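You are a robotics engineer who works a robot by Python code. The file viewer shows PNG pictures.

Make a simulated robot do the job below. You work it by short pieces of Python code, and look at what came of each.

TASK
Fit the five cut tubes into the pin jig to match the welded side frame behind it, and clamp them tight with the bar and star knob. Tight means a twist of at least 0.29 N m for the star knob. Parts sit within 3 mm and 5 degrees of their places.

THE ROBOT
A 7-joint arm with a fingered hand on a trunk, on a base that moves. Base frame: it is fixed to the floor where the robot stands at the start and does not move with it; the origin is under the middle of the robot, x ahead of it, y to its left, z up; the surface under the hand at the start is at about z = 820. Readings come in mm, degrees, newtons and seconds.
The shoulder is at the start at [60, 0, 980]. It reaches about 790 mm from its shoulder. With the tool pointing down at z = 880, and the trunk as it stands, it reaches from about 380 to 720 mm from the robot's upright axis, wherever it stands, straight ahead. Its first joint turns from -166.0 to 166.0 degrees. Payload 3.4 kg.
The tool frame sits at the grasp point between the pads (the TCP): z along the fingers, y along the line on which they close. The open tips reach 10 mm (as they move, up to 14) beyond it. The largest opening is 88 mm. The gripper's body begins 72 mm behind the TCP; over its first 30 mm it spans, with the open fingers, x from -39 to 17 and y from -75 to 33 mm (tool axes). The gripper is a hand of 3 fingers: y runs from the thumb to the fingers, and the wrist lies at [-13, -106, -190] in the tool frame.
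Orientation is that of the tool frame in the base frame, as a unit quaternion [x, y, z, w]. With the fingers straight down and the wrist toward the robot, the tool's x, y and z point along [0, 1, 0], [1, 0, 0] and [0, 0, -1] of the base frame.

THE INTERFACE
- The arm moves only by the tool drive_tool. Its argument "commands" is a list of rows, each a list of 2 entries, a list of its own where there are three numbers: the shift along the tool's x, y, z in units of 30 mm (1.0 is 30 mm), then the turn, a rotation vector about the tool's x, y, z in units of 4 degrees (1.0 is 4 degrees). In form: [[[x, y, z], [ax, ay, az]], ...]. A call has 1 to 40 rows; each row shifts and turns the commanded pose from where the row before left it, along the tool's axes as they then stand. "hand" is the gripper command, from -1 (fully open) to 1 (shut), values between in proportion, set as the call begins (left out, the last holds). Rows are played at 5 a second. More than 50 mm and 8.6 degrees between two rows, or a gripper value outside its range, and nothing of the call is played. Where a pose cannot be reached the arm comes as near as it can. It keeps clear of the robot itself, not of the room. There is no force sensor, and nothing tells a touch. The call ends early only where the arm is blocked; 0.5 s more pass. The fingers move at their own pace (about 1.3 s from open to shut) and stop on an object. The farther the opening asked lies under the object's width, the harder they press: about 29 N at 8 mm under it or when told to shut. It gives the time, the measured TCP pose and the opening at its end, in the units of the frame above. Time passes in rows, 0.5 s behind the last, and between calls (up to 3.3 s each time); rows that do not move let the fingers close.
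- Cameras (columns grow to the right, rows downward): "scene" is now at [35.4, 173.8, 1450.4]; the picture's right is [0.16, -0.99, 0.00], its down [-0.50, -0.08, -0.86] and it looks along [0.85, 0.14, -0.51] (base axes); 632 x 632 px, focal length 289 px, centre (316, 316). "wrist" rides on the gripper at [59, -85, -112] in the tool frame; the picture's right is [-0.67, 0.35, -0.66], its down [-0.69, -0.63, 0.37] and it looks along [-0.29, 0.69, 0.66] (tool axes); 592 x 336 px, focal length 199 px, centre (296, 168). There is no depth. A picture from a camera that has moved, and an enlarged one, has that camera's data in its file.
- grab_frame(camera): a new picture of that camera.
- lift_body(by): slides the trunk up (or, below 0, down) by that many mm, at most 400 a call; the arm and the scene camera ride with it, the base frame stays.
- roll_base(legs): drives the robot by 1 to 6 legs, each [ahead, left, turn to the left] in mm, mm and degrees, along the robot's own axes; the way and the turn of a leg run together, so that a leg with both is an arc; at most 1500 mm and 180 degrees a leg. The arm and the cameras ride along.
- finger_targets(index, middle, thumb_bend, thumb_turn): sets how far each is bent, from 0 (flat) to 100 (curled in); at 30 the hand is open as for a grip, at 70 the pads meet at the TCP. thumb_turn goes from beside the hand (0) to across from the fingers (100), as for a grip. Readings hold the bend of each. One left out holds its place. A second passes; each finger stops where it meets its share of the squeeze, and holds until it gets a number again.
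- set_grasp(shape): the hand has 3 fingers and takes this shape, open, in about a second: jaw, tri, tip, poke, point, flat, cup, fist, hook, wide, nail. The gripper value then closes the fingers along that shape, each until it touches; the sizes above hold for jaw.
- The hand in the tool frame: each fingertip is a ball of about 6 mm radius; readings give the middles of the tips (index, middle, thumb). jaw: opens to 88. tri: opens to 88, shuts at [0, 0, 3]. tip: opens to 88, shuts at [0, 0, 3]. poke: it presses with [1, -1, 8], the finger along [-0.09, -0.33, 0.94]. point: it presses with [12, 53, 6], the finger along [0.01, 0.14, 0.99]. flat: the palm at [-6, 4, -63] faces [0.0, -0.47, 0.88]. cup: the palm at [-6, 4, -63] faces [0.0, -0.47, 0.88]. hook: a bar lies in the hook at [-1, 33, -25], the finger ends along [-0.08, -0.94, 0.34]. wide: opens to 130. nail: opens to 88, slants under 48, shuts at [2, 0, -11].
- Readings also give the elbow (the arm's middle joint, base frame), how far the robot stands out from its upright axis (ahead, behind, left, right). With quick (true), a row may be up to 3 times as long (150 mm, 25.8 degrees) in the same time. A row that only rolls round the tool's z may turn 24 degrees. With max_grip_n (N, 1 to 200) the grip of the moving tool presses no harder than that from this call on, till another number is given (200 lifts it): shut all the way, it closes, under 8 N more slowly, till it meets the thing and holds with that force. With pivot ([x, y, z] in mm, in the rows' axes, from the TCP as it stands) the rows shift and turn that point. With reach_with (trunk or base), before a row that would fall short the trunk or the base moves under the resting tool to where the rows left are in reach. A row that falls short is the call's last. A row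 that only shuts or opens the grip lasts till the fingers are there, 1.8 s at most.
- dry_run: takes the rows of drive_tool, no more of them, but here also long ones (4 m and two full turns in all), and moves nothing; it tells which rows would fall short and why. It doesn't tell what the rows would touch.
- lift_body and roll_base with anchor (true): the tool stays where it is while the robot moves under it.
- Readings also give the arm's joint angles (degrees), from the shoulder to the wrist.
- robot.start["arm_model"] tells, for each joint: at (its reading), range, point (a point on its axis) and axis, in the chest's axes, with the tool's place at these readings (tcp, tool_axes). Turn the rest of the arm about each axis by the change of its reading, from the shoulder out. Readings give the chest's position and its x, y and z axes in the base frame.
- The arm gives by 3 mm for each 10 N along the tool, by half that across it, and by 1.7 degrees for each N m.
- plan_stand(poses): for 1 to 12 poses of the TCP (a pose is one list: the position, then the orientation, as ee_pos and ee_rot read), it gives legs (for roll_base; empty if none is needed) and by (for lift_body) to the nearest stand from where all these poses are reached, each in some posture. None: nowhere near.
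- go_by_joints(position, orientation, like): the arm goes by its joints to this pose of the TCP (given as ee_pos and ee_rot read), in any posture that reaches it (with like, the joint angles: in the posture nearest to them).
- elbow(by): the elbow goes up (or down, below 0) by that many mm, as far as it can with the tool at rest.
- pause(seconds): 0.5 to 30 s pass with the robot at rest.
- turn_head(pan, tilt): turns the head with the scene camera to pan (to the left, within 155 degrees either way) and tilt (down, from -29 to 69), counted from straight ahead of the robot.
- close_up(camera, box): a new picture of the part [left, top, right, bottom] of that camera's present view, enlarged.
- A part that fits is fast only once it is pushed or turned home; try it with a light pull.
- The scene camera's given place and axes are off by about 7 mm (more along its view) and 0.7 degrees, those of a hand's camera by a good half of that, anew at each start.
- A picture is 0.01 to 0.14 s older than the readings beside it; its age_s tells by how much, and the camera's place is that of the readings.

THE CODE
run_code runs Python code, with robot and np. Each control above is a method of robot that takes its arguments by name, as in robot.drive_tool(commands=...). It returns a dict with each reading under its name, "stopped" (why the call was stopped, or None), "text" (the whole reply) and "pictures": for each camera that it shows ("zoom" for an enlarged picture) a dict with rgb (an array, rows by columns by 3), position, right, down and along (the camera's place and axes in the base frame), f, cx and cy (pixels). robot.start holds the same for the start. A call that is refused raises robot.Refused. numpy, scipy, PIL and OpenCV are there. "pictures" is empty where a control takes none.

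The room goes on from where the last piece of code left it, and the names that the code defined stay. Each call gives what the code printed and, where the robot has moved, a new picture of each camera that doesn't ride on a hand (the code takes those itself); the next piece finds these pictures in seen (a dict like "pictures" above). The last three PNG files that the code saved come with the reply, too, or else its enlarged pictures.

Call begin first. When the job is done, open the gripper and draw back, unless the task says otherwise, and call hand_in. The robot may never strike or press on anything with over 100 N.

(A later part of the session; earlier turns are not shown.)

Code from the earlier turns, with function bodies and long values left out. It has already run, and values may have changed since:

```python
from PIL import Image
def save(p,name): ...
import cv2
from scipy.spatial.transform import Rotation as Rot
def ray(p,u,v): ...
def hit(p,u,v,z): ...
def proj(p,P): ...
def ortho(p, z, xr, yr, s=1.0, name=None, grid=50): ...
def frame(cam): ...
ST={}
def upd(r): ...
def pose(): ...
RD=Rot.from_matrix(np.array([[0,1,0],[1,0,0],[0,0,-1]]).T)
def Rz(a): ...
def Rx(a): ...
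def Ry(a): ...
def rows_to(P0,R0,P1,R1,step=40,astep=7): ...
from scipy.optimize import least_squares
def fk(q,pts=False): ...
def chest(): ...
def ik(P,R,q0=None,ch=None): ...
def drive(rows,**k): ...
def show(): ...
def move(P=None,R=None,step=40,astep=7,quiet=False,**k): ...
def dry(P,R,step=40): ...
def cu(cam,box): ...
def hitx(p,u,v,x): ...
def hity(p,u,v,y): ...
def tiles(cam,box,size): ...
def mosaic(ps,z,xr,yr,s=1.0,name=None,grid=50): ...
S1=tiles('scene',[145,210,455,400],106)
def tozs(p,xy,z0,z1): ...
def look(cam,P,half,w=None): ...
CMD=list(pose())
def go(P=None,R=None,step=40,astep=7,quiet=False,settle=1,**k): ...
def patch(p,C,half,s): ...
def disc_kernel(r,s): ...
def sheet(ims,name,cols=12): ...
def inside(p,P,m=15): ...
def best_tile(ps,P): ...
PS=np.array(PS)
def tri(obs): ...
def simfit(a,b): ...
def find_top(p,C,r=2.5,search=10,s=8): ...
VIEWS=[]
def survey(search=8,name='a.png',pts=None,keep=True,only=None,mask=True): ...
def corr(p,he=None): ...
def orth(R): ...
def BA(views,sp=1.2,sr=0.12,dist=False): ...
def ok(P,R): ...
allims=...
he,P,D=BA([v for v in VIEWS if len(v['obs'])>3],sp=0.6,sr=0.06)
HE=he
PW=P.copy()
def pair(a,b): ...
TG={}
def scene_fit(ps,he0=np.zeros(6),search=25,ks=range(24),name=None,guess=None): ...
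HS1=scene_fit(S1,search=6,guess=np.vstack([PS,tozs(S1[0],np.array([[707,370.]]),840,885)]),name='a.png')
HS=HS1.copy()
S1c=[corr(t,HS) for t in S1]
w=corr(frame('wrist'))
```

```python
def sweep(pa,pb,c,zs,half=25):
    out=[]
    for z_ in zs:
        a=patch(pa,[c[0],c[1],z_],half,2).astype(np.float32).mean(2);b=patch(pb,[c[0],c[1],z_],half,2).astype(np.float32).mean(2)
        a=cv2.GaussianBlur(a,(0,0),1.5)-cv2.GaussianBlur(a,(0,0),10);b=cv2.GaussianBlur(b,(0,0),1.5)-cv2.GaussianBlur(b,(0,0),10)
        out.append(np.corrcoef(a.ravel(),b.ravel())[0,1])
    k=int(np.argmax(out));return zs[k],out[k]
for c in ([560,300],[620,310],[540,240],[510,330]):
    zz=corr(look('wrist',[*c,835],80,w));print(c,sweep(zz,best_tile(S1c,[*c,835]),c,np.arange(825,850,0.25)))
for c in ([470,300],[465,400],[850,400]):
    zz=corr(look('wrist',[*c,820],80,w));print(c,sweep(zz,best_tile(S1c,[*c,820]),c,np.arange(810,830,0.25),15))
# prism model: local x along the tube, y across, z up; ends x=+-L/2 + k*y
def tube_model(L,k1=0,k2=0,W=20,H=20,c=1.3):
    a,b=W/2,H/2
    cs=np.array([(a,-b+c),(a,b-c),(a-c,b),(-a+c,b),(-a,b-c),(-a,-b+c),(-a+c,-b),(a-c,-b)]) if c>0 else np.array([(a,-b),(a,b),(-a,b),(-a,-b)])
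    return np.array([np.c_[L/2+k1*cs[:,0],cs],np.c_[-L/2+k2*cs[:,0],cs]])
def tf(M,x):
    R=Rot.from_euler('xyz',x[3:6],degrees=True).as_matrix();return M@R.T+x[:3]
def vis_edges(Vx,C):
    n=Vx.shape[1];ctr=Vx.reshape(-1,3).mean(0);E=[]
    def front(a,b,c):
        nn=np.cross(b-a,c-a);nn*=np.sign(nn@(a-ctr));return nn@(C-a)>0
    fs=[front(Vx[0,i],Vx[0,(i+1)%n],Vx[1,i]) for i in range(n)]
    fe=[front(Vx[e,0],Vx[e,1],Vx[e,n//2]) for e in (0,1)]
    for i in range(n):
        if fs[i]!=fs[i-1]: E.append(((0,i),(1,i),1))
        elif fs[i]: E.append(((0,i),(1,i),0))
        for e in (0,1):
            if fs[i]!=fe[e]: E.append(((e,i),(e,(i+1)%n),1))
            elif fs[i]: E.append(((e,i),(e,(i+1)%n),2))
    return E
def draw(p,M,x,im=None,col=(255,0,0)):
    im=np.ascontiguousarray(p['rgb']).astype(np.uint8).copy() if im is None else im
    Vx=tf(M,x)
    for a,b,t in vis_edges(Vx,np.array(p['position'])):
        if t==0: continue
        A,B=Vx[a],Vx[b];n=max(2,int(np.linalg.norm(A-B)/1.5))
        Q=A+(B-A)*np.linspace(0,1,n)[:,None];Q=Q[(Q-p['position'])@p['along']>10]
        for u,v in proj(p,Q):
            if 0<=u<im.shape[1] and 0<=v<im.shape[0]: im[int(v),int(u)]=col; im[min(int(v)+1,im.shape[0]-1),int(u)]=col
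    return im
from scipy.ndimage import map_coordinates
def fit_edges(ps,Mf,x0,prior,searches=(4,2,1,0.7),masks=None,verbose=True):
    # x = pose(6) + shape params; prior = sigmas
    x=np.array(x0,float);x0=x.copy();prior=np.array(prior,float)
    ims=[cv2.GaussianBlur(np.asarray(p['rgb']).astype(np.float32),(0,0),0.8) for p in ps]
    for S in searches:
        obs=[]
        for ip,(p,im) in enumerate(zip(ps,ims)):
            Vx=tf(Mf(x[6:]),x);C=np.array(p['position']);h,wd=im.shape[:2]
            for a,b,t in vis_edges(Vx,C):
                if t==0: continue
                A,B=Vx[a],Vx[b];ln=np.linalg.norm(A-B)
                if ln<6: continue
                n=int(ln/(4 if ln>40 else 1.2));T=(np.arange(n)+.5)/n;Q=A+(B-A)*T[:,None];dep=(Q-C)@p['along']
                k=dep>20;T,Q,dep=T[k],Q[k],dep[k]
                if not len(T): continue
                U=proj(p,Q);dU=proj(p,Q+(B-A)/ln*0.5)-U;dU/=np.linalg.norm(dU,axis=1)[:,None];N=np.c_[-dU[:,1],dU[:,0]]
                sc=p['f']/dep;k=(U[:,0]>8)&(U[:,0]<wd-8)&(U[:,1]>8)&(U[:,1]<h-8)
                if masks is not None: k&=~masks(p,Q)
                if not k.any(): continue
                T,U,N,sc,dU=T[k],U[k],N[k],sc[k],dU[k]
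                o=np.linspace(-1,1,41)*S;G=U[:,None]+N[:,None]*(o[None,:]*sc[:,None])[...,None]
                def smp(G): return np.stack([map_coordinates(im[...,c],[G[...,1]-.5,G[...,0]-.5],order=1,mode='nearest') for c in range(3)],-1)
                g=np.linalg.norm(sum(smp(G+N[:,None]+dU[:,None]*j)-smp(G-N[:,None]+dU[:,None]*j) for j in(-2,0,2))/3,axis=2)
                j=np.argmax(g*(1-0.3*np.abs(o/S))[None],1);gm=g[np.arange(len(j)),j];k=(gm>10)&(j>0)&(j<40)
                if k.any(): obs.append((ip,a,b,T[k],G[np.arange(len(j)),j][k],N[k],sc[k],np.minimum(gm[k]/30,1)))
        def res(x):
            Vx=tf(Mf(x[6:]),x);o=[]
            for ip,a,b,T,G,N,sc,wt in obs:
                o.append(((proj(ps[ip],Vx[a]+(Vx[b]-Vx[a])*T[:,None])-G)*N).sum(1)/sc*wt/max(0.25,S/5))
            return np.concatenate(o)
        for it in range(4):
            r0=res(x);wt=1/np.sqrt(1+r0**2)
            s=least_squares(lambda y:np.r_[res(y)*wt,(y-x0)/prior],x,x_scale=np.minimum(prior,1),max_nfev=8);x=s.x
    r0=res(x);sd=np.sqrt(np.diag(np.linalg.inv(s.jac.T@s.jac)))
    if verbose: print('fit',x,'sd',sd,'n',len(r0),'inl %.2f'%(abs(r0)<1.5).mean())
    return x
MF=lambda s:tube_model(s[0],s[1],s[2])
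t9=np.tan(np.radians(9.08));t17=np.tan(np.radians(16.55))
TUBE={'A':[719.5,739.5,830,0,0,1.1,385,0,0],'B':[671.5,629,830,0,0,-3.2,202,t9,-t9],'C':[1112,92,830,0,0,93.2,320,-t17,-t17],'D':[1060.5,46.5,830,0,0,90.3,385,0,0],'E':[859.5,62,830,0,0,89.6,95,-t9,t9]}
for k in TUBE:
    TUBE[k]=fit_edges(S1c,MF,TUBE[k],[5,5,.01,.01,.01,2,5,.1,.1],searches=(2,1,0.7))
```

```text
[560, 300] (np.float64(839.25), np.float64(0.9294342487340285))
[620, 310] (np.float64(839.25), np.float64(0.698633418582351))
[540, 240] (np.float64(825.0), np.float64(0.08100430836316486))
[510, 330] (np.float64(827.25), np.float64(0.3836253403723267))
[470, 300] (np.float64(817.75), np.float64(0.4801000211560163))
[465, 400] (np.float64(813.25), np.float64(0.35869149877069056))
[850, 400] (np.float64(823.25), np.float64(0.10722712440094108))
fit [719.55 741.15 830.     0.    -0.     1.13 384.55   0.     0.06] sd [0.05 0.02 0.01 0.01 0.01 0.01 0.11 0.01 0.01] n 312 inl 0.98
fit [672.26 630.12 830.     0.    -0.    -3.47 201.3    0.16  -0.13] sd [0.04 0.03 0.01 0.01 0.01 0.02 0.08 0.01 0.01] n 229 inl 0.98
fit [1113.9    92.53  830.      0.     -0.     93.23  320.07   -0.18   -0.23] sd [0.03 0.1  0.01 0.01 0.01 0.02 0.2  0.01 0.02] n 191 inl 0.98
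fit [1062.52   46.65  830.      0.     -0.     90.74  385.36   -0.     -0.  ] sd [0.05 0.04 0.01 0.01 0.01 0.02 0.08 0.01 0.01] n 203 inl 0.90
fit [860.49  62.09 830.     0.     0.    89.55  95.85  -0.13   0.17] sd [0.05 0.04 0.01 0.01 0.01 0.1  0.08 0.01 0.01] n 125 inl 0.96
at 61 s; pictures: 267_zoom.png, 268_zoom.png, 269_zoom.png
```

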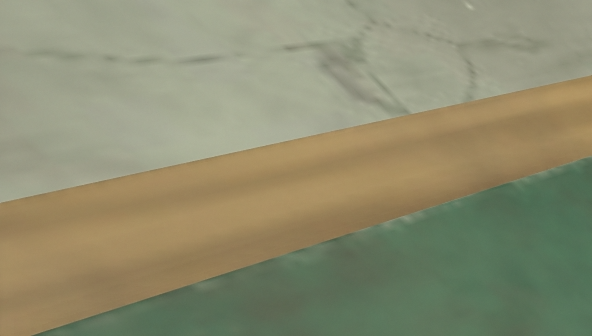

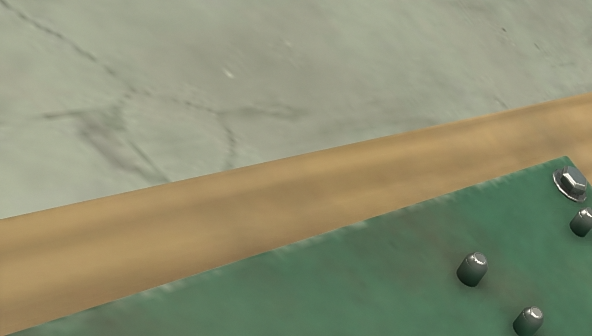

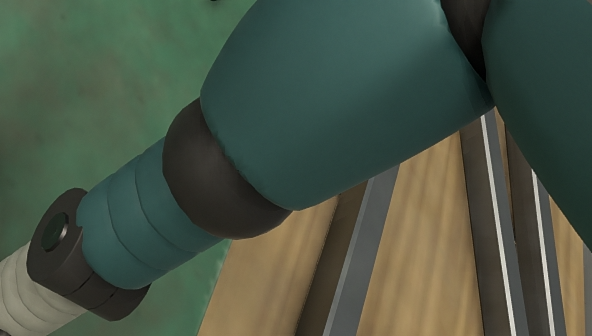

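```python
go([680,200,1020],Rz(80)*RD)
Z=[[0,0,0],[0,0,0]]
def grip(gap=None,h=None,n=2,**k):
    h=1-gap/44 if h is None else h
    r=drive([Z]*n,hand=float(h),**k);print('gap',ST['finger_gap'],'tips',ST['fingertips'],ST['bend']);return r
ims=[]
for g in (44,30,20):
    grip(g,n=4)
    s=corr(frame('scene'),HS)
    zz=look('scene',pose()[0]+[0,0,30],50,s);save(zz,'g%d.png'%g)
```

```text
t 63 cmd [ 680.  200. 1020.] yaw 80.0 err [0.1 1.3 3.1] [ 0.1  -0.12  0.13] gap 87.8 q [55.7, 76.8, 94.1, 84.1, -47.8, 72.2, -54.1]
gap 44.0 tips [[4.9, 27.0, 2.9], [-8.8, 28.0, 2.8], [-0.5, -29.6, 1.3]] [51.0, 50.0, 50.0, 100.0]
gap 31.1 tips [[5.2, 20.7, 3.3], [-9.4, 21.3, 3.0], [-0.1, -22.0, 3.1]] [57.0, 57.0, 56.0, 100.0]
gap 21.5 tips [[5.5, 16.4, 3.2], [-9.0, 16.0, 3.1], [-0.7, -17.5, 2.7]] [61.0, 61.0, 60.0, 100.0]
at 68 s; pictures: scene, g44.png, g30.png, g20.png
```

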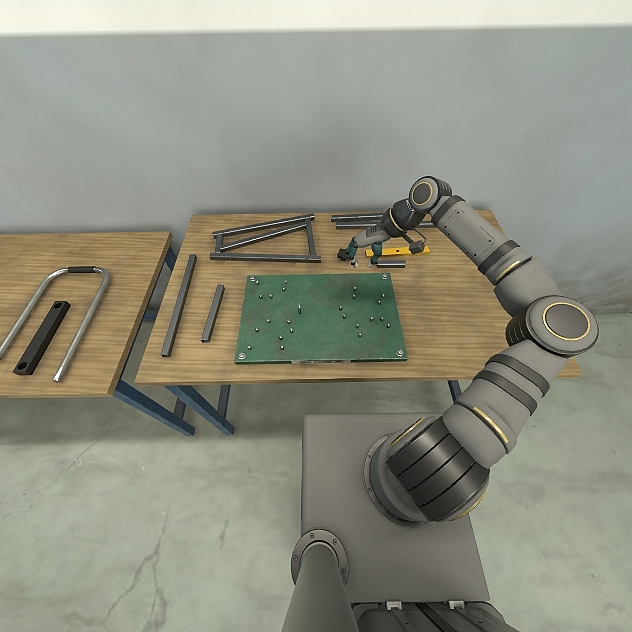

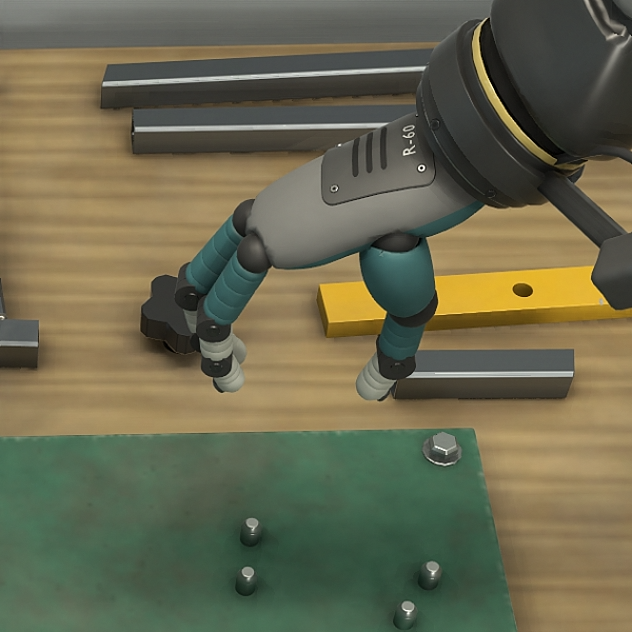

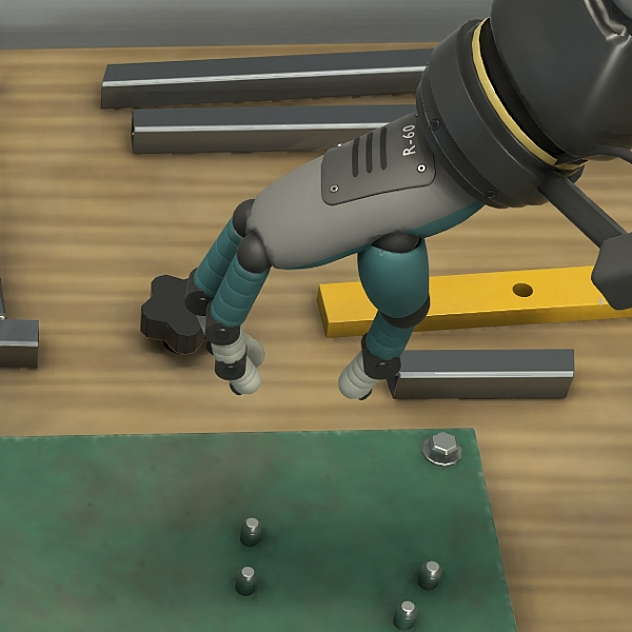

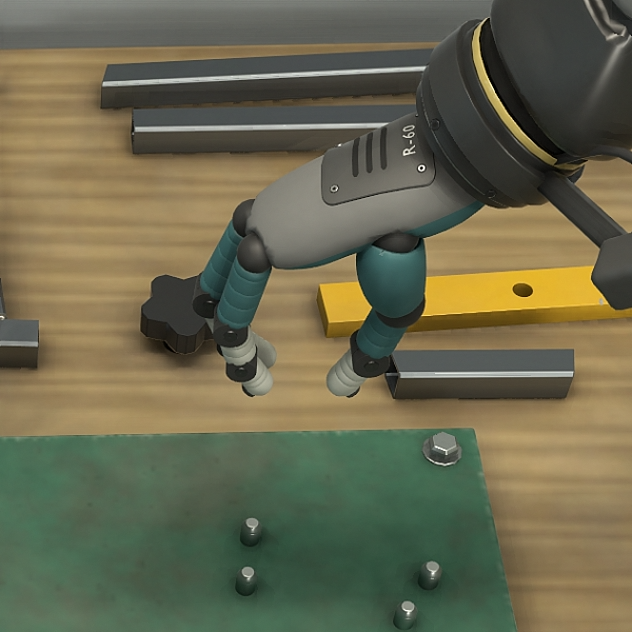

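```python
def sync():
    P,R=pose();CMD[0]=P;CMD[1]=R
def base(x,y,h=0):
    bx,by,bh=ST['robot x, y, heading'];d=Rz(-bh).apply([x-bx,y-by,0])
    r=upd(robot.roll_base(legs=[[float(d[0]),float(d[1]),float(h-bh)]]));sync();show()
    if r['stopped']: print('STOPPED',r['stopped'])
def joints(P,R,like):
    r=upd(robot.go_by_joints(position=[float(v) for v in P],orientation=R.as_quat().tolist(),like=[float(v) for v in like]));CMD[0]=np.array(P,float);CMD[1]=R;show()
    if r['stopped']: print('STOPPED',r['stopped'])
grip(36)
go([700,150,1030],Rz(0)*RD)
print(ST['elbow'],ST['trunk travel left (down, up)'])
base(250,10)
base(430,10)
print(ST['chest position'])
upd(robot.turn_head(pan=0,tilt=55))
```

```text
gap 36.5 tips [[5.2, 23.9, 3.7], [-8.5, 24.0, 3.5], [0.5, -25.2, 1.9]] [54.0, 54.0, 53.0, 100.0]
t 72 cmd [ 700.  150. 1030.] yaw 0.0 err [1.2 1.2 2.1] [0.24 0.24 0.16] gap 36.5 q [64.9, 36.7, 76.2, 108.5, -65.0, 35.8, 42.5]
[318.0, 25.5, 1318.2] [-587.0, 3.0]
t 74.0 P [ 787.6   -4.3 1030.4] rel [0.08 0.08 0.  ] gap 36.5 q [65.0, 36.7, 76.3, 108.6, -65.0, 35.7, 42.5] base [243.9, 5.9, -0.0]
t 75.8 P [ 973.9   -1.5 1032.4] rel [ 0.16  0.16 -0.16] gap 36.5 q [64.9, 36.7, 76.3, 108.6, -65.0, 35.7, 42.5] base [431.9, 10.2, -0.5]
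[432.8, 11.1, 1115.3]
at 77 s; pictures: scene
```

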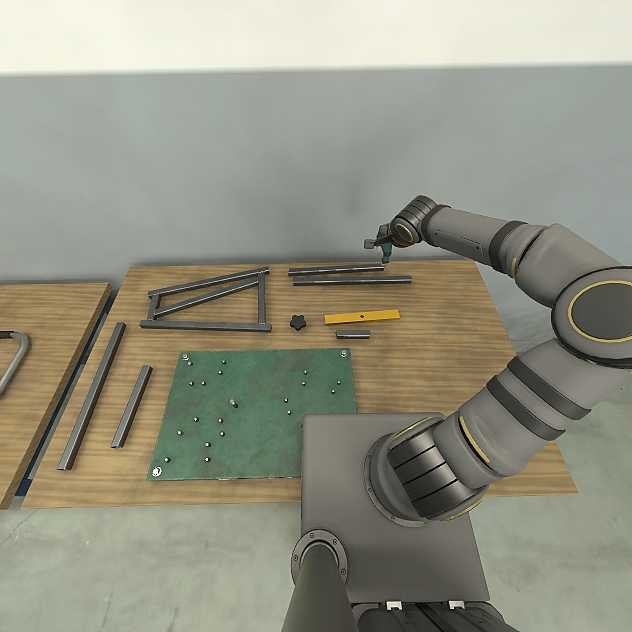

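```python
S2=tiles('scene',[150,255,420,480],106)
h2=scene_fit([t for t in S2],he0=HS,search=8,name=None) if False else None
def scene_fit(ps,he0,search=8,ks=range(24),name=None,sp=3,sr=0.3):
    O=[];ims=[];pc=[corr(t,he0) for t in ps]
    for k in ks:
        G=PW[k];p=best_tile(pc,G)
        if inside(p,G)<0: continue
        Q,sc,v=find_top(p,G,r=(3.8 if k==23 else 2.4),search=search);ims.append(v)
        if sc>25: O.append((k,(proj(p,Q)-[p['cx'],p['cy']])/p['f'],Q-G))
    print('mean pin offset',np.median([o[2] for o in O],0))
    p=ps[0];R0=orth(np.array([p['right'],p['down'],p['along']]).T);C0=np.array(p['position'])
    kk=[o[0] for o in O];U=np.array([o[1] for o in O])
    def res(h):
        L=(PW[kk]-(C0+R0@h[:3]))@(R0@Rot.from_rotvec(h[3:]).as_matrix())
        return np.r_[((L[:,:2]/L[:,2:]-U)*L[:,2:]).ravel()/0.2,(h[:3]-he0[:3])/sp,np.degrees(h[3:]-he0[3:])/sr]
    s=least_squares(res,he0,loss='soft_l1',x_scale='jac')
    print('scene',len(kk),s.x[:3],np.degrees(s.x[3:]),'rms',np.sqrt((s.fun[:-6]**2).mean())*0.2)
    if name: sheet(ims,name)
    return s.x
h2=scene_fit(S2,HS,name='a.png');S2c=[corr(t,h2) for t in S2]
for k in 'CDE':
    x=fit_edges(S2c,MF,TUBE[k],[5,5,.01,.01,.01,2,5,.1,.1],searches=(2,1,0.7))
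    x=fit_edges(S2c+S1c,MF,TUBE[k],[5,5,3,.01,.01,2,5,.1,.1],searches=(2,1,0.7))
_=mosaic(S2c,840,(820,1160),(-180,280),2.6,'b.png')
```

```text
mean pin offset [-0.19  0.17  0.  ]
scene 15 [-1.5  -0.22 -6.94] [-1.28  0.02  0.73] rms 0.0948575645824166
fit [1113.62   92.45  830.      0.     -0.     93.17  320.64   -0.11   -0.34] sd [0.03 0.16 0.01 0.01 0.01 0.02 0.31 0.04 0.03] n 213 inl 0.98
fit [1112.79   92.96  830.93    0.      0.     93.19  319.71   -0.13   -0.23] sd [0.15 0.09 0.14 0.01 0.01 0.02 0.18 0.01 0.02] n 405 inl 0.98
fit [1063.54   46.6   830.     -0.     -0.     90.3   384.95    0.      0.01] sd [0.03 0.05 0.01 0.01 0.01 0.02 0.09 0.01 0.01] n 278 inl 0.97
fit [1063.57   46.64  830.06   -0.      0.     90.31  385.09   -0.      0.  ] sd [0.12 0.05 0.12 0.01 0.01 0.01 0.09 0.   0.01] n 547 inl 0.97
fit [860.94  62.   830.    -0.     0.    89.3   95.63  -0.15   0.18] sd [0.03 0.03 0.01 0.01 0.01 0.06 0.05 0.   0.01] n 320 inl 0.98
fit [861.53  61.79 828.93  -0.     0.    89.35  95.88  -0.15   0.17] sd [0.1  0.04 0.15 0.01 0.01 0.05 0.05 0.   0.  ] n 449 inl 0.97
at 77 s; pictures: a.png, b.png
```

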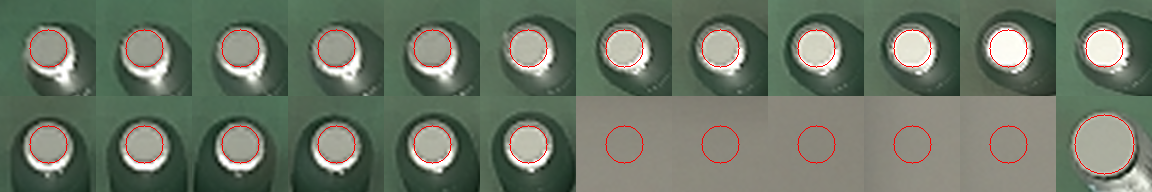

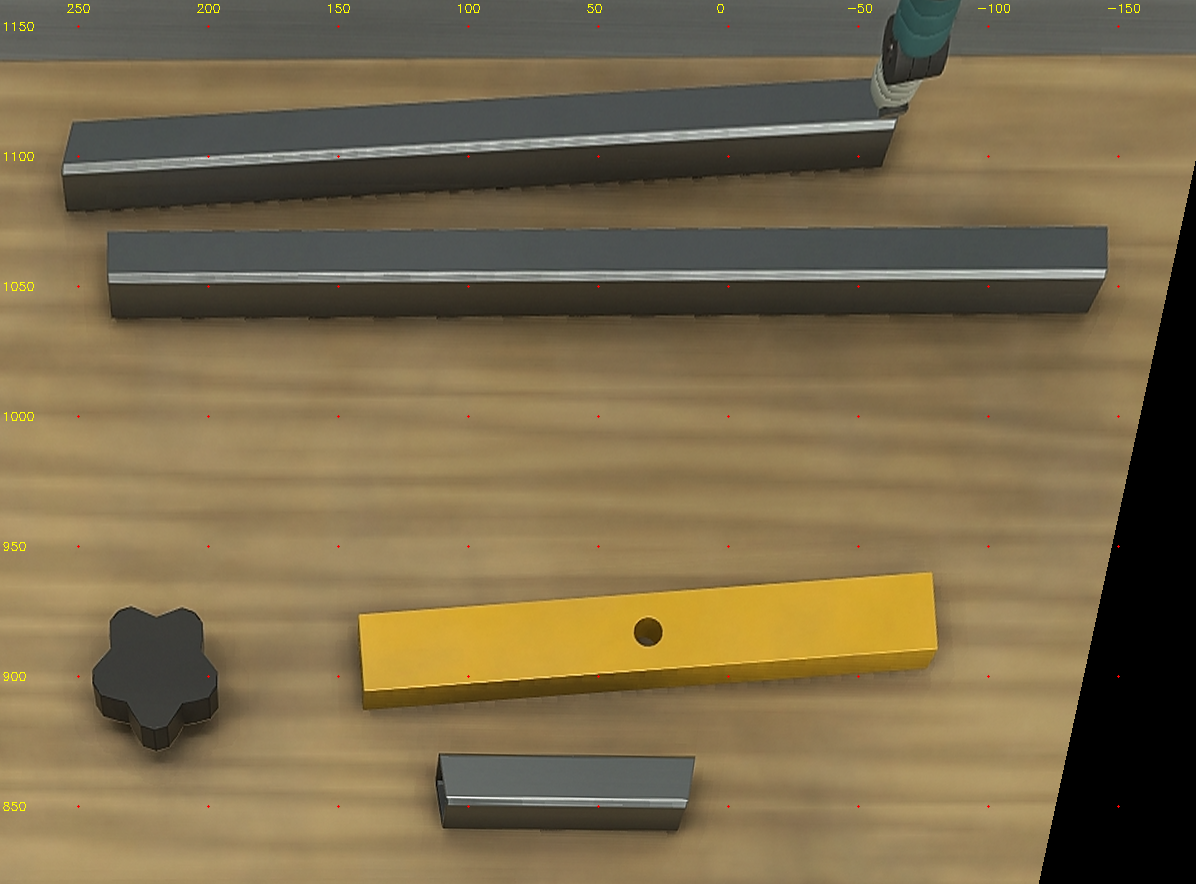

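```python
def fine(P,R,n=2,tol=0.8,**k):
    # go, then trim by the readings
    P=np.array(P,float);off=np.zeros(3);Ro=Rot.identity()
    go(P,R,quiet=True,**k)
    for i in range(n):
        Pm,Rm=pose();e=P-Pm;er=R*Rm.inv()
        if np.abs(e).max()<tol and np.degrees(er.magnitude())<0.2: break
        if np.linalg.norm(e)>8: print('large error',e);break
        go(CMD[0]+e,er*CMD[1],quiet=True)
    sync_to(P,R);Pm,Rm=pose();print('at',Pm,'err',Pm-P,np.degrees((Rm*R.inv()).as_rotvec()),'gap',ST['finger_gap'],'q',ST['joint angles'])
def sync_to(P,R): CMD[0]=np.array(P,float);CMD[1]=R
R_=Rz(0.3)*RD
print(ok([1063.5,47.6,833],R_))
fine([1063.5,47.6,870],R_)
print(ST['elbow'],ST['chest position'])
w=corr(frame('wrist'));Image.fromarray(draw(w,MF([385,0,0]),np.array([1063.5,46.6,830,0,0,90.3]))).save('a.png')
zz=corr(look('wrist',[1063.5,46.6,850],90,w));Image.fromarray(draw(zz,MF([385,0,0]),np.array([1063.5,46.6,830,0,0,90.3]))).save('b.png')
```

```text
True
at [1063.7   47.2  871.2] err [ 0.2 -0.4  1.2] [0.16 0.16 0.02] gap 36.6 q [29.5, 62.2, 47.4, 84.9, -90.9, 29.6, 61.9]
[714.0, -85.8, 1216.1] [432.7, 11.2, 1115.0]
at 80 s; pictures: scene, a.png, b.png
```

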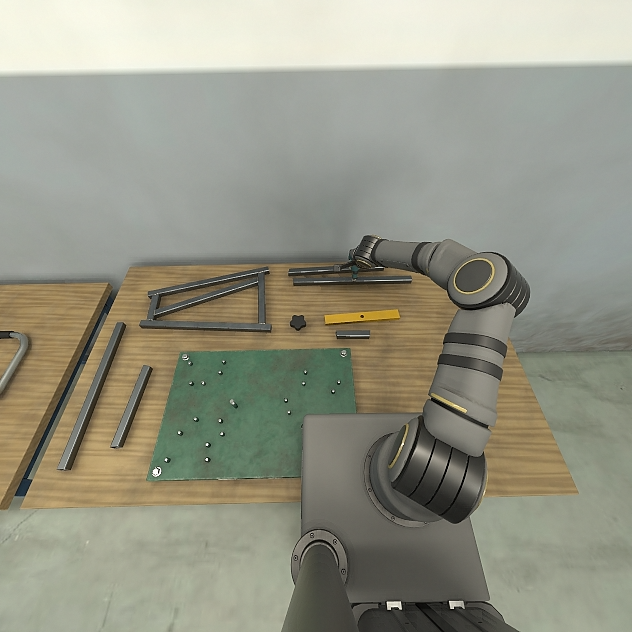

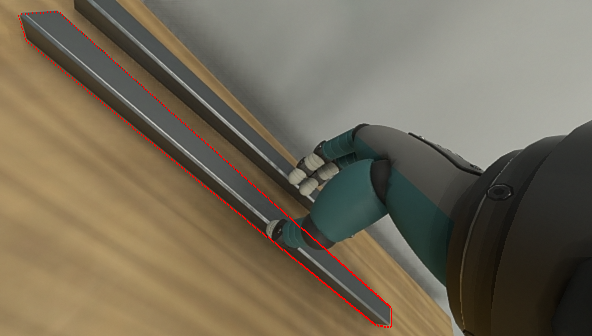

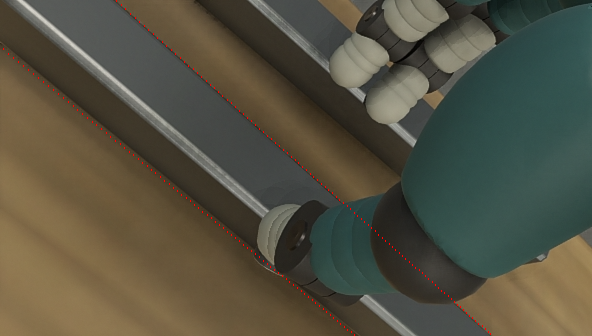

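```python
grip(32)
fine([1063.8,47.6,832.5],R_,step=12)
w=corr(frame('wrist'));zz=corr(look('wrist',[1063.5,46.6,835],80,w));save(zz,'a.png')
grip(h=1,n=5)
show()
w=corr(frame('wrist'));zz=corr(look('wrist',[1063.5,46.6,835],80,w));Image.fromarray(draw(zz,MF([385,0,0]),np.array([1063.5,46.6,830,0,0,90.3]))).save('b.png')
Image.fromarray(draw(w,MF([385,0,0]),np.array([1063.5,46.6,830,0,0,90.3]))).save('c.png')
```

```text
gap 32.1 tips [[5.1, 21.7, 4.0], [-8.9, 22.4, 3.1], [-0.4, -21.8, 1.9]] [55.0, 56.0, 55.0, 100.0]
at [1063.4   45.8  833.7] err [-0.4 -1.8  1.2] [-0.16 -0.32  0.35] gap 32.7 q [27.5, 66.4, 44.2, 83.5, -98.7, 27.3, 68.4]
gap 13.6 tips [[4.4, 13.2, 3.5], [-7.8, 12.4, 3.3], [0.6, -13.0, 2.5]] [64.0, 64.0, 62.0, 100.0]
t 86.1 P [1063.4   45.6  833.5] rel [-0.16 -0.32  0.65] gap 13.6 q [27.5, 66.5, 44.2, 83.5, -98.8, 27.3, 68.5] base [431.7, 10.2, -0.5]
at 86 s; pictures: scene, a.png, b.png, c.png
```

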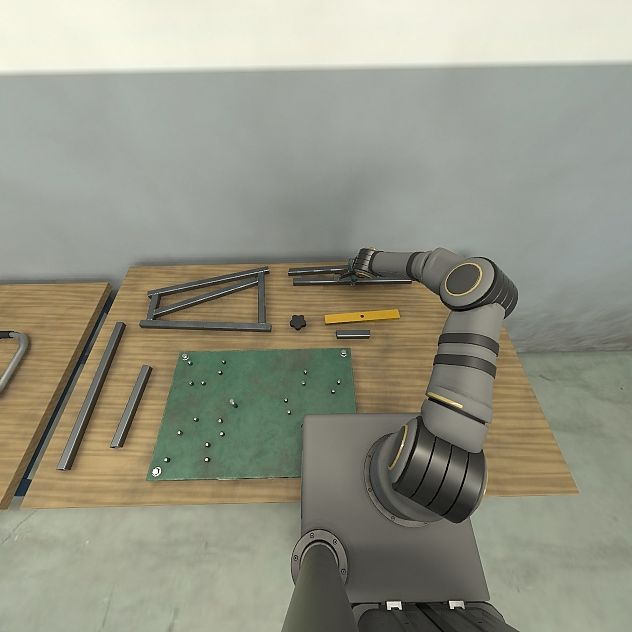

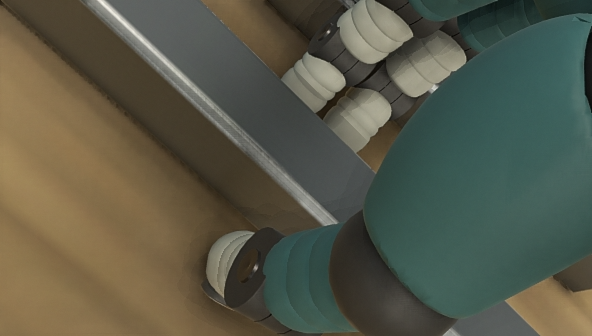

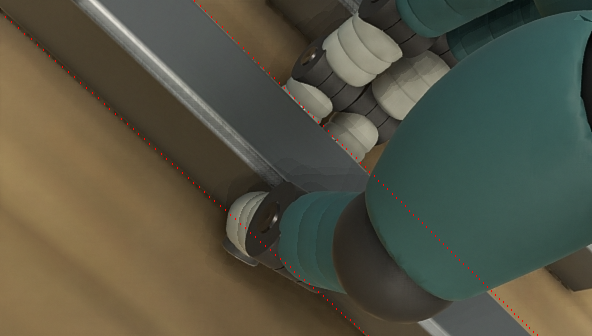

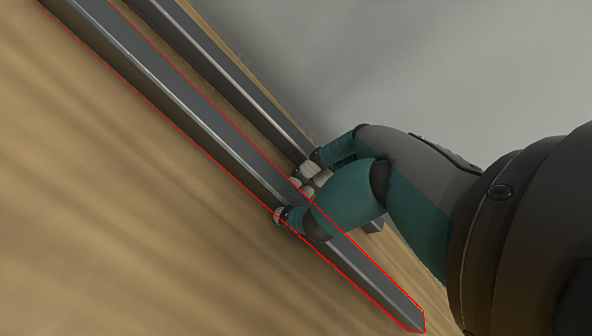

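```python
def rel(x):
    P,R=pose();Ro=Rot.from_euler('xyz',x[3:6],degrees=True);return R.inv().apply(x[:3]-P),R.inv()*Ro
def absx(g,PR=None):
    P,R=PR or pose();return np.r_[P+R.apply(g[0]),(R*g[1]).as_euler('xyz',degrees=True)]
G=rel(np.array([1063.5,46.6,830,0,0,90.3]));print(G[0])
go(CMD[0]+[0,0,40],step=8)
w=corr(frame('wrist'));Image.fromarray(draw(w,MF([385,0,0]),absx(G))).save('c.png')
s=corr(frame('scene'),HS);zz=corr(look('scene',absx(G)[:3],75,s),HS);Image.fromarray(draw(zz,MF([385,0,0]),absx(G))).save('b.png')
print(ST['fingertips'])
```

```text
[1.01 0.09 3.5 ]
t 88 cmd [1063.8   47.6  872.5] yaw 0.3 err [ 0.4 -2.4 -2. ] [-0.16 -0.16  0.35] gap 13.1 q [29.5, 61.7, 47.2, 85.4, -91.4, 29.4, 62.3]
[[4.4, 13.2, 3.5], [-7.8, 12.4, 3.3], [0.6, -13.0, 1.6]]
at 88 s; pictures: scene, c.png, b.png
```

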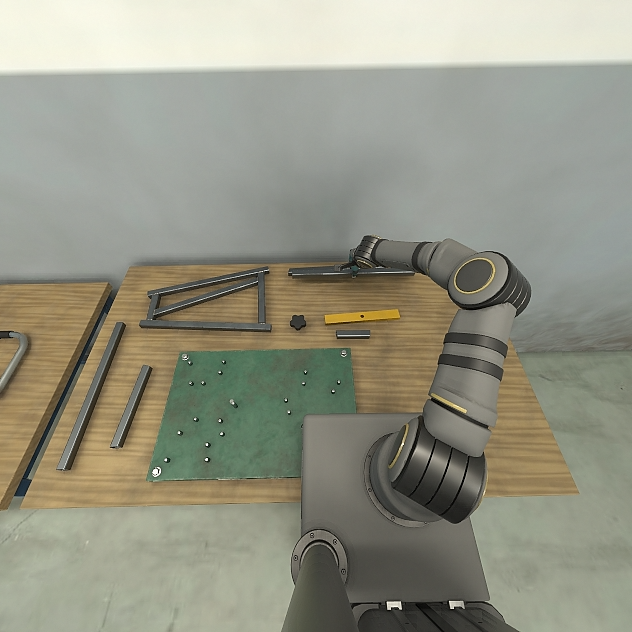

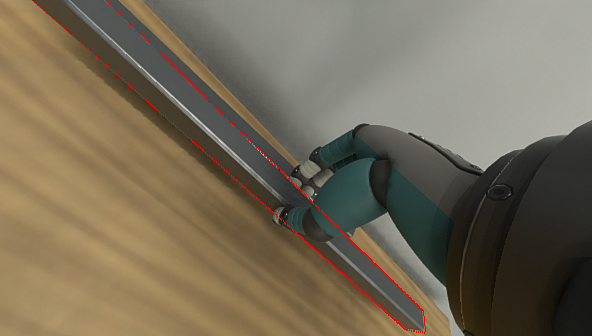

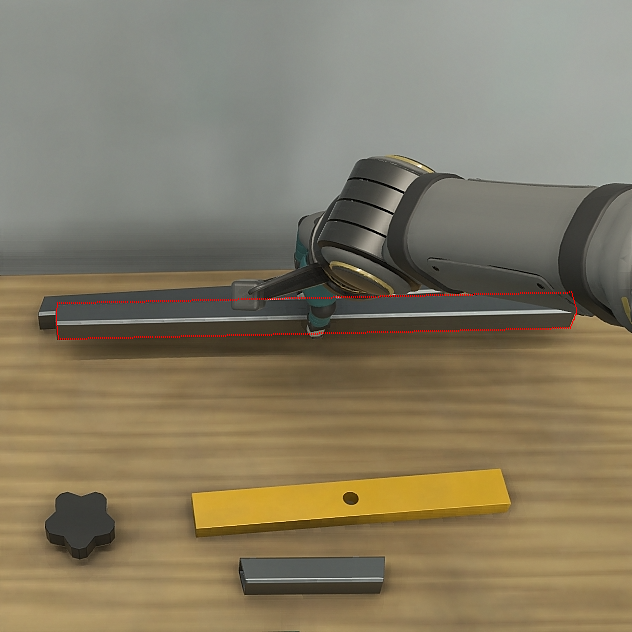

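```python
go([1000,47,970],step=20)
base(200,20)
base(200,180)
SLOT={'far':[744.07,308.91,849.6,0,0,81.20],'near':[573.8,308.14,849.6,0,0,99.37],'long':[658.05,473.62,849.6,0,0,0.28],'short':[659.7,143.5,849.6,0,0,90.28],'diag':[634.8,308.55,849.6,0,0,106.83]}
def tool_for(x,g):
    Ro=Rot.from_euler('xyz',x[3:6],degrees=True);R=Ro*g[1].inv();return np.array(x[:3])-R.apply(g[0]),R
def up(x,dz): x=np.array(x,float);x[2]+=dz;return x
P_,R_=tool_for(up(SLOT['far'],90),G);print(ok(P_,R_));go(P_,R_,step=25)
P_,R_=tool_for(up(SLOT['far'],22),G);fine(P_,R_,step=15)
w=corr(frame('wrist'));Image.fromarray(draw(w,MF([385,0,0]),absx(G))).save('c.png')
s=corr(frame('scene'),HS);zz=corr(look('scene',absx(G)[:3],85,s),HS);Image.fromarray(draw(zz,MF([385,0,0]),absx(G))).save('b.png')
```

```text
t 89 cmd [1000.   47.  970.] yaw 0.3 err [-1.2 -0.3 -1.8] [-0.16 -0.32  0.35] gap 13.1 q [44.2, 41.1, 59.5, 105.5, -79.7, 31.5, 60.0]
t 91.4 P [769.6  56.4 969. ] rel [-0.24 -0.24  0.65] gap 13.1 q [44.2, 41.1, 59.6, 105.4, -79.5, 31.6, 59.8] base [202.8, 20.6, -0.2]
t 93.1 P [766.4 216.1 969.5] rel [-0.25 -0.24  1.14] gap 13.1 q [44.2, 41.1, 59.6, 105.4, -79.5, 31.6, 59.8] base [198.0, 176.8, -0.1]
True
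t 94 cmd [743.81 307.94 943.1 ] yaw -8.5 err [-1.91 -0.44 -0.3 ] [-0.15 -0.17 -0.06] gap 13.3 q [24.1, 41.2, 53.5, 107.2, -90.5, 42.7, 91.7]
at [745.4 309.  873.8] err [ 1.59  1.06 -1.3 ] [-0.11  0.32  0.01] gap 13.3 q [17.7, 50.5, 45.1, 104.9, -103.4, 41.1, 102.4]
at 97 s; pictures: scene, c.png, b.png
```

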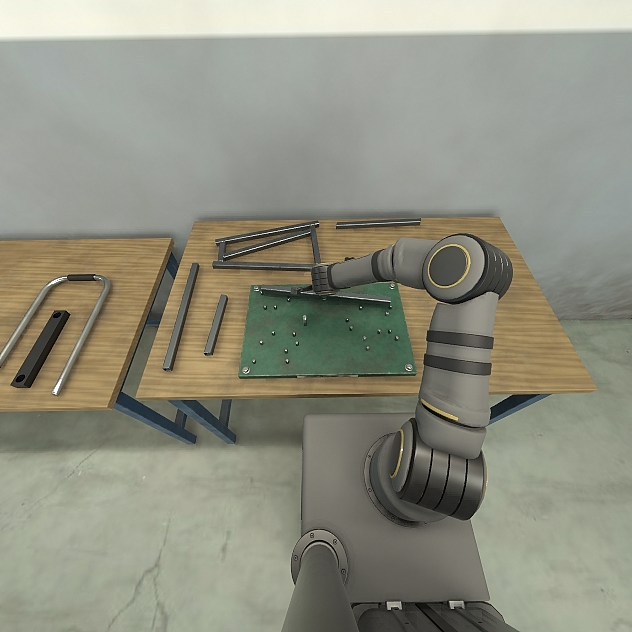

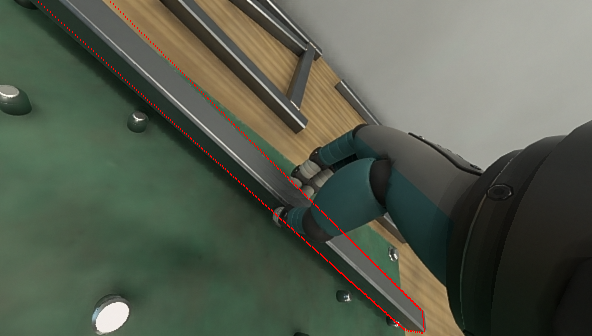

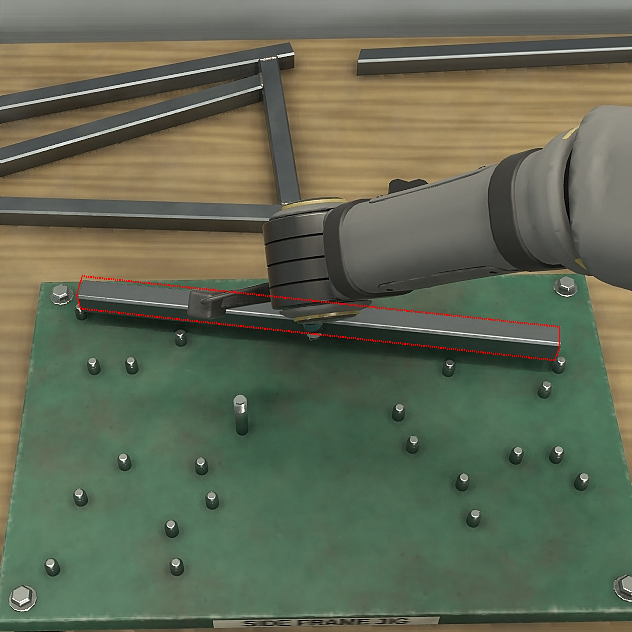

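```python
HM2=np.zeros((336,592),np.uint8)
cv2.fillPoly(HM2,[np.array([(283,172),(305,145),(360,118),(420,128),(490,160),(592,110),(592,336),(440,336),(440,280),(388,225),(335,248),(300,240),(268,225),(270,203),(300,198)])],1)
def wrist_loc(hm=HM2,name=None,skip=(),search=5):
    w=frame('wrist');wc=corr(w);zs=[];O=[];ims=[]
    for k in range(24):
        if k in skip or inside(wc,PW[k],5)<=0 or hm[tuple(np.round(proj(wc,PW[k])[::-1]).astype(int))]: continue
        zz=None
        for t in zs:
            if inside(t,PW[k],75)>0: zz=t;break
        if zz is None: zz=corr(look('wrist',PW[k],50,wc));zs.append(zz)
        Q,sc,v=find_top(zz,PW[k],r=(3.8 if k==23 else 2.4),search=search);cv2.putText(v,'%d:%d'%(k,sc),(2,12),0,0.4,(255,255,0),1);ims.append(v)
        if sc>25: O.append((k,(proj(zz,Q)-[zz['cx'],zz['cy']])/zz['f']))
    R0=orth(np.array([w['right'],w['down'],w['along']]).T);C0=np.array(w['position'])
    if name and ims: sheet(ims,name)
    if not O: return HE.copy()
    kk=[o[0] for o in O];U=np.array([o[1] for o in O])
    def res(h):
        L=(PW[kk]-(C0+R0@h[:3]))@(R0@Rot.from_rotvec(h[3:]).as_matrix())
        return np.r_[((L[:,:2]/L[:,2:]-U)*L[:,2:]).ravel()/0.15,(h[:3]-HE[:3])/0.9,np.degrees(h[3:]-HE[3:])/0.12]
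    s=least_squares(res,HE,loss='soft_l1',x_scale='jac')
    print('wrist',kk,'shift',R0@(s.x[:3]-HE[:3]),np.degrees(R0@(s.x[3:]-HE[3:])),'rms %.2f'%(np.sqrt((s.fun[:-6]**2).mean())*0.15))
    return s.x
def jig_tiles():
    s=corr(frame('scene'),HS);U=proj(s,np.array([[510,90,840],[510,530,840],[810,90,880],[810,530,880]]))
    return tiles('scene',[max(0,U[:,0].min()),max(0,U[:,1].min()),min(632,U[:,0].max()),min(632,U[:,1].max())],106)
def along_tiles(cam,w,pts,half,he):
    zs=[]
    for Q in pts:
        if inside(w,Q,0)<0 or any(inside(t,Q,50)>0 for t in zs): continue
        zs.append(corr(look(cam,Q,half,w),he))
    return zs
def measure(x0,shape,Mf=None,prior=(3,3,3,2,2,2),searches=(3,1.5,0.8,0.6),hm=HM2,skip=(),usew=True,sshape=1e-3):
    global LAST
    Mf=Mf or MF
    T=jig_tiles();h=scene_fit(T,HS,search=5,ks=[k for k in range(24) if k not in skip],sp=1.5,sr=0.15);Tc=[corr(t,h) for t in T]
    x0=np.array(x0,float);L=shape[0]
    Wt=[];w=None
    if usew:
        hw=wrist_loc(hm,skip=skip);w=corr(frame('wrist'),hw)
        pts=tf(np.c_[np.r_[-L/2,L/2,np.linspace(-L/2,L/2,25)],np.zeros(27),np.zeros(27)],x0)
        pts=[Q for Q in pts if inside(w,Q,0)>0 and not hm[tuple(np.floor(proj(w,Q)[::-1]).astype(int))]]
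        Wt=along_tiles('wrist',w,pts,75,hw)
    def masks(p,Q):
        if p['rgb'].shape[0]==632: return np.zeros(len(Q),bool)
        U=np.round(proj(w,Q)).astype(int);return hm[U[:,1].clip(0,335),U[:,0].clip(0,591)]>0
    x=fit_edges(Tc+Wt,Mf,np.r_[x0[:6],shape],np.r_[prior,np.ones(len(shape))*sshape],searches=searches,masks=masks)
    M=Mf(x[6:]);ends=tf(np.array([[L/2,0,0],[-L/2,0,0]]),x);ims=[]
    for Q in ends:
        p=best_tile(Tc,Q);ims.append(cv2.resize(cv2.getRectSubPix(draw(p,M,x),(148,112),tuple(proj(p,Q))),(444,336),interpolation=cv2.INTER_CUBIC))
    Image.fromarray(np.hstack(ims)).save('a.png')
    if Wt: sheet([draw(p,M,x) for p in Wt],'b.png',cols=2)
    LAST=dict(T=Tc,W=Wt,w=w,x=x)
    return x
x=measure(absx(G),[385,0,0]);print(x[:6]-SLOT['far'])
```

```text
mean pin offset [0.06 0.02 0.  ]
scene 12 [-1.56  1.88 -6.41] [-1.15 -0.    0.74] rms 0.10229175971034372
wrist [2, 4] shift [ 0.2  -0.58 -0.26] [-0.02  0.   -0.03] rms 0.02
fit [745.36 309.67 869.15  -1.24   1.03  81.28 385.     0.    -0.  ] sd [0.08 0.06 0.1  0.49 0.04 0.03 0.   0.   0.  ] n 482 inl 0.98
[ 1.29  0.76 19.55 -1.24  1.03  0.08]
at 97 s; pictures: a.png, b.png
```

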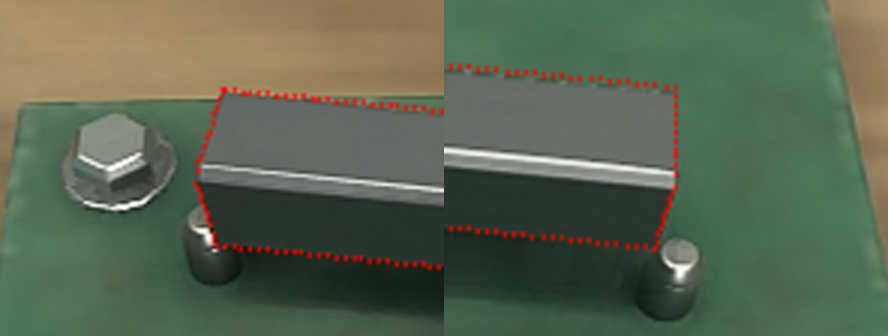

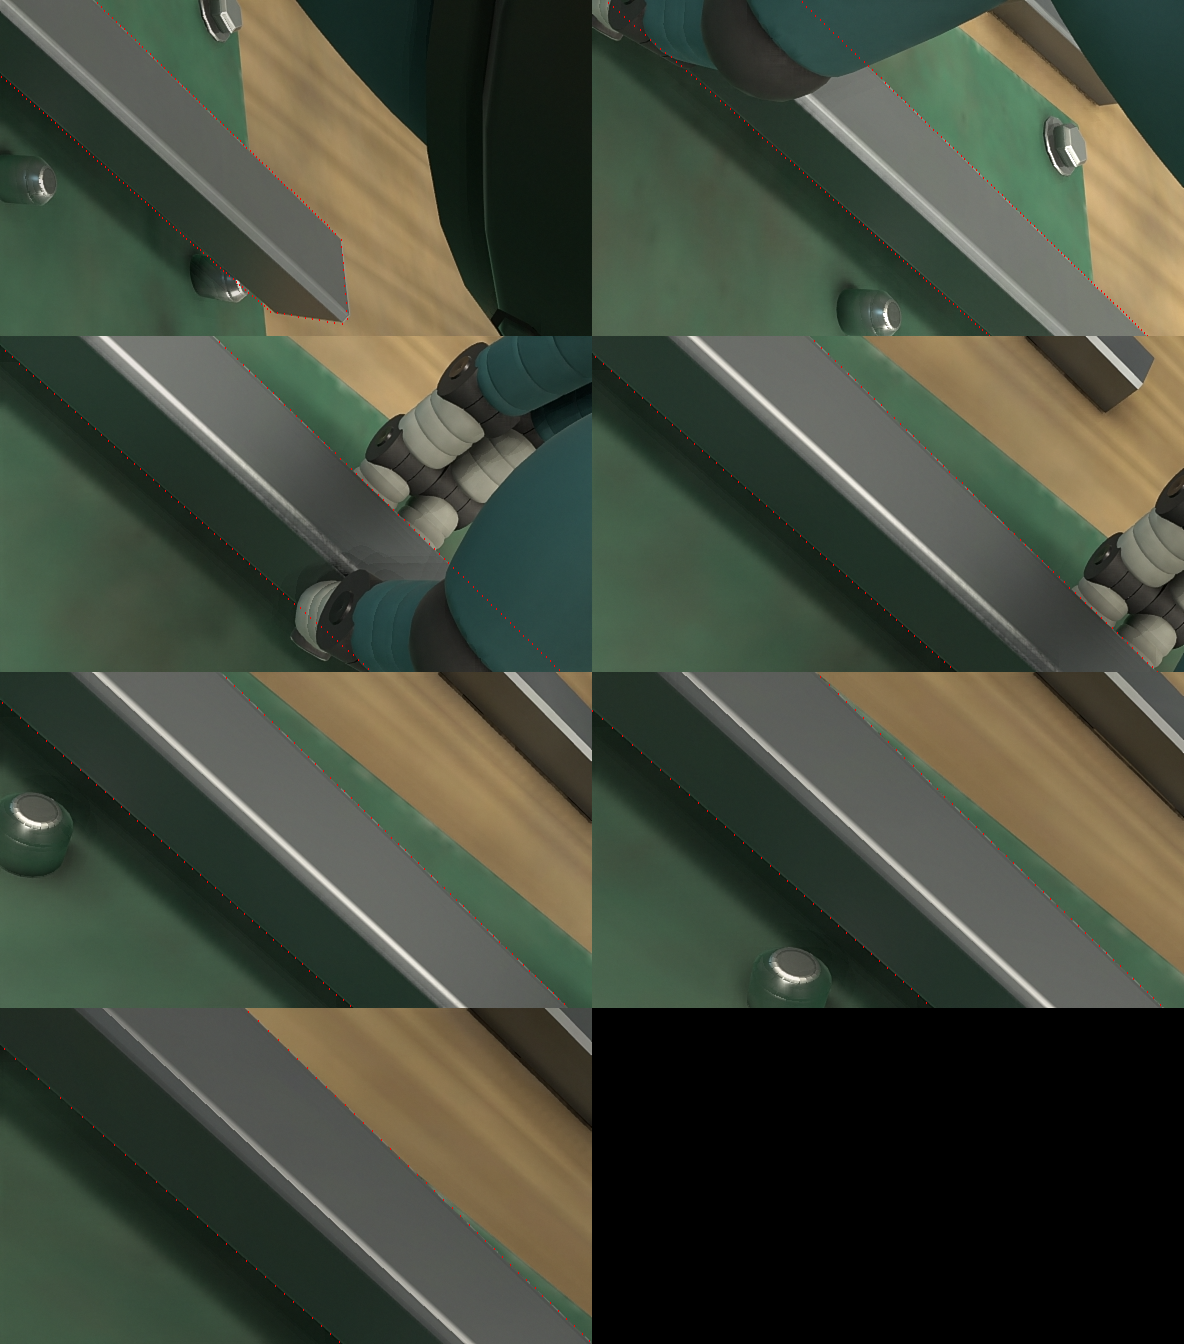

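```python
def shift_obj(x,xt,roll=False,**k):
    x=np.array(x[:6],float);xt=np.array(xt[:6],float)
    if not roll: x[3]=xt[3]
    Ra=Rot.from_euler('xyz',x[3:6],degrees=True);Rb=Rot.from_euler('xyz',xt[3:6],degrees=True);D=Rb*Ra.inv()
    Pm,Rm=pose();Pn=xt[:3]+D.apply(Pm-x[:3])
    return go(CMD[0]+(Pn-Pm),D*CMD[1],**k)
G=rel(x)
shift_obj(x,up(SLOT['far'],14),step=6)
x=measure(absx(G),[385,0,0]);print(x[:6]-SLOT['far'])
```

```text
t 98 cmd [742.5  307.09 869.54] yaw -8.5 err [ 1.1   0.41 -3.74] [-0.11 -0.01  0.26] gap 13.3 q [18.1, 51.0, 44.6, 105.8, -106.3, 39.9, 105.4]
mean pin offset [ 0.01 -0.01  0.  ]
scene 13 [-1.86  1.99 -6.61] [-1.14  0.01  0.74] rms 0.07992371543012504
wrist [4] shift [ 1.94 -0.6   0.45] [-0.01 -0.05 -0.04] rms 0.02
fit [743.25 308.78 863.11  -6.29  -0.4   81.37 385.     0.    -0.  ] sd [0.08 0.05 0.1  0.4  0.04 0.03 0.   0.   0.  ] n 504 inl 0.98
[-0.82 -0.13 13.51 -6.29 -0.4   0.17]
at 98 s; pictures: scene, a.png, b.png
```

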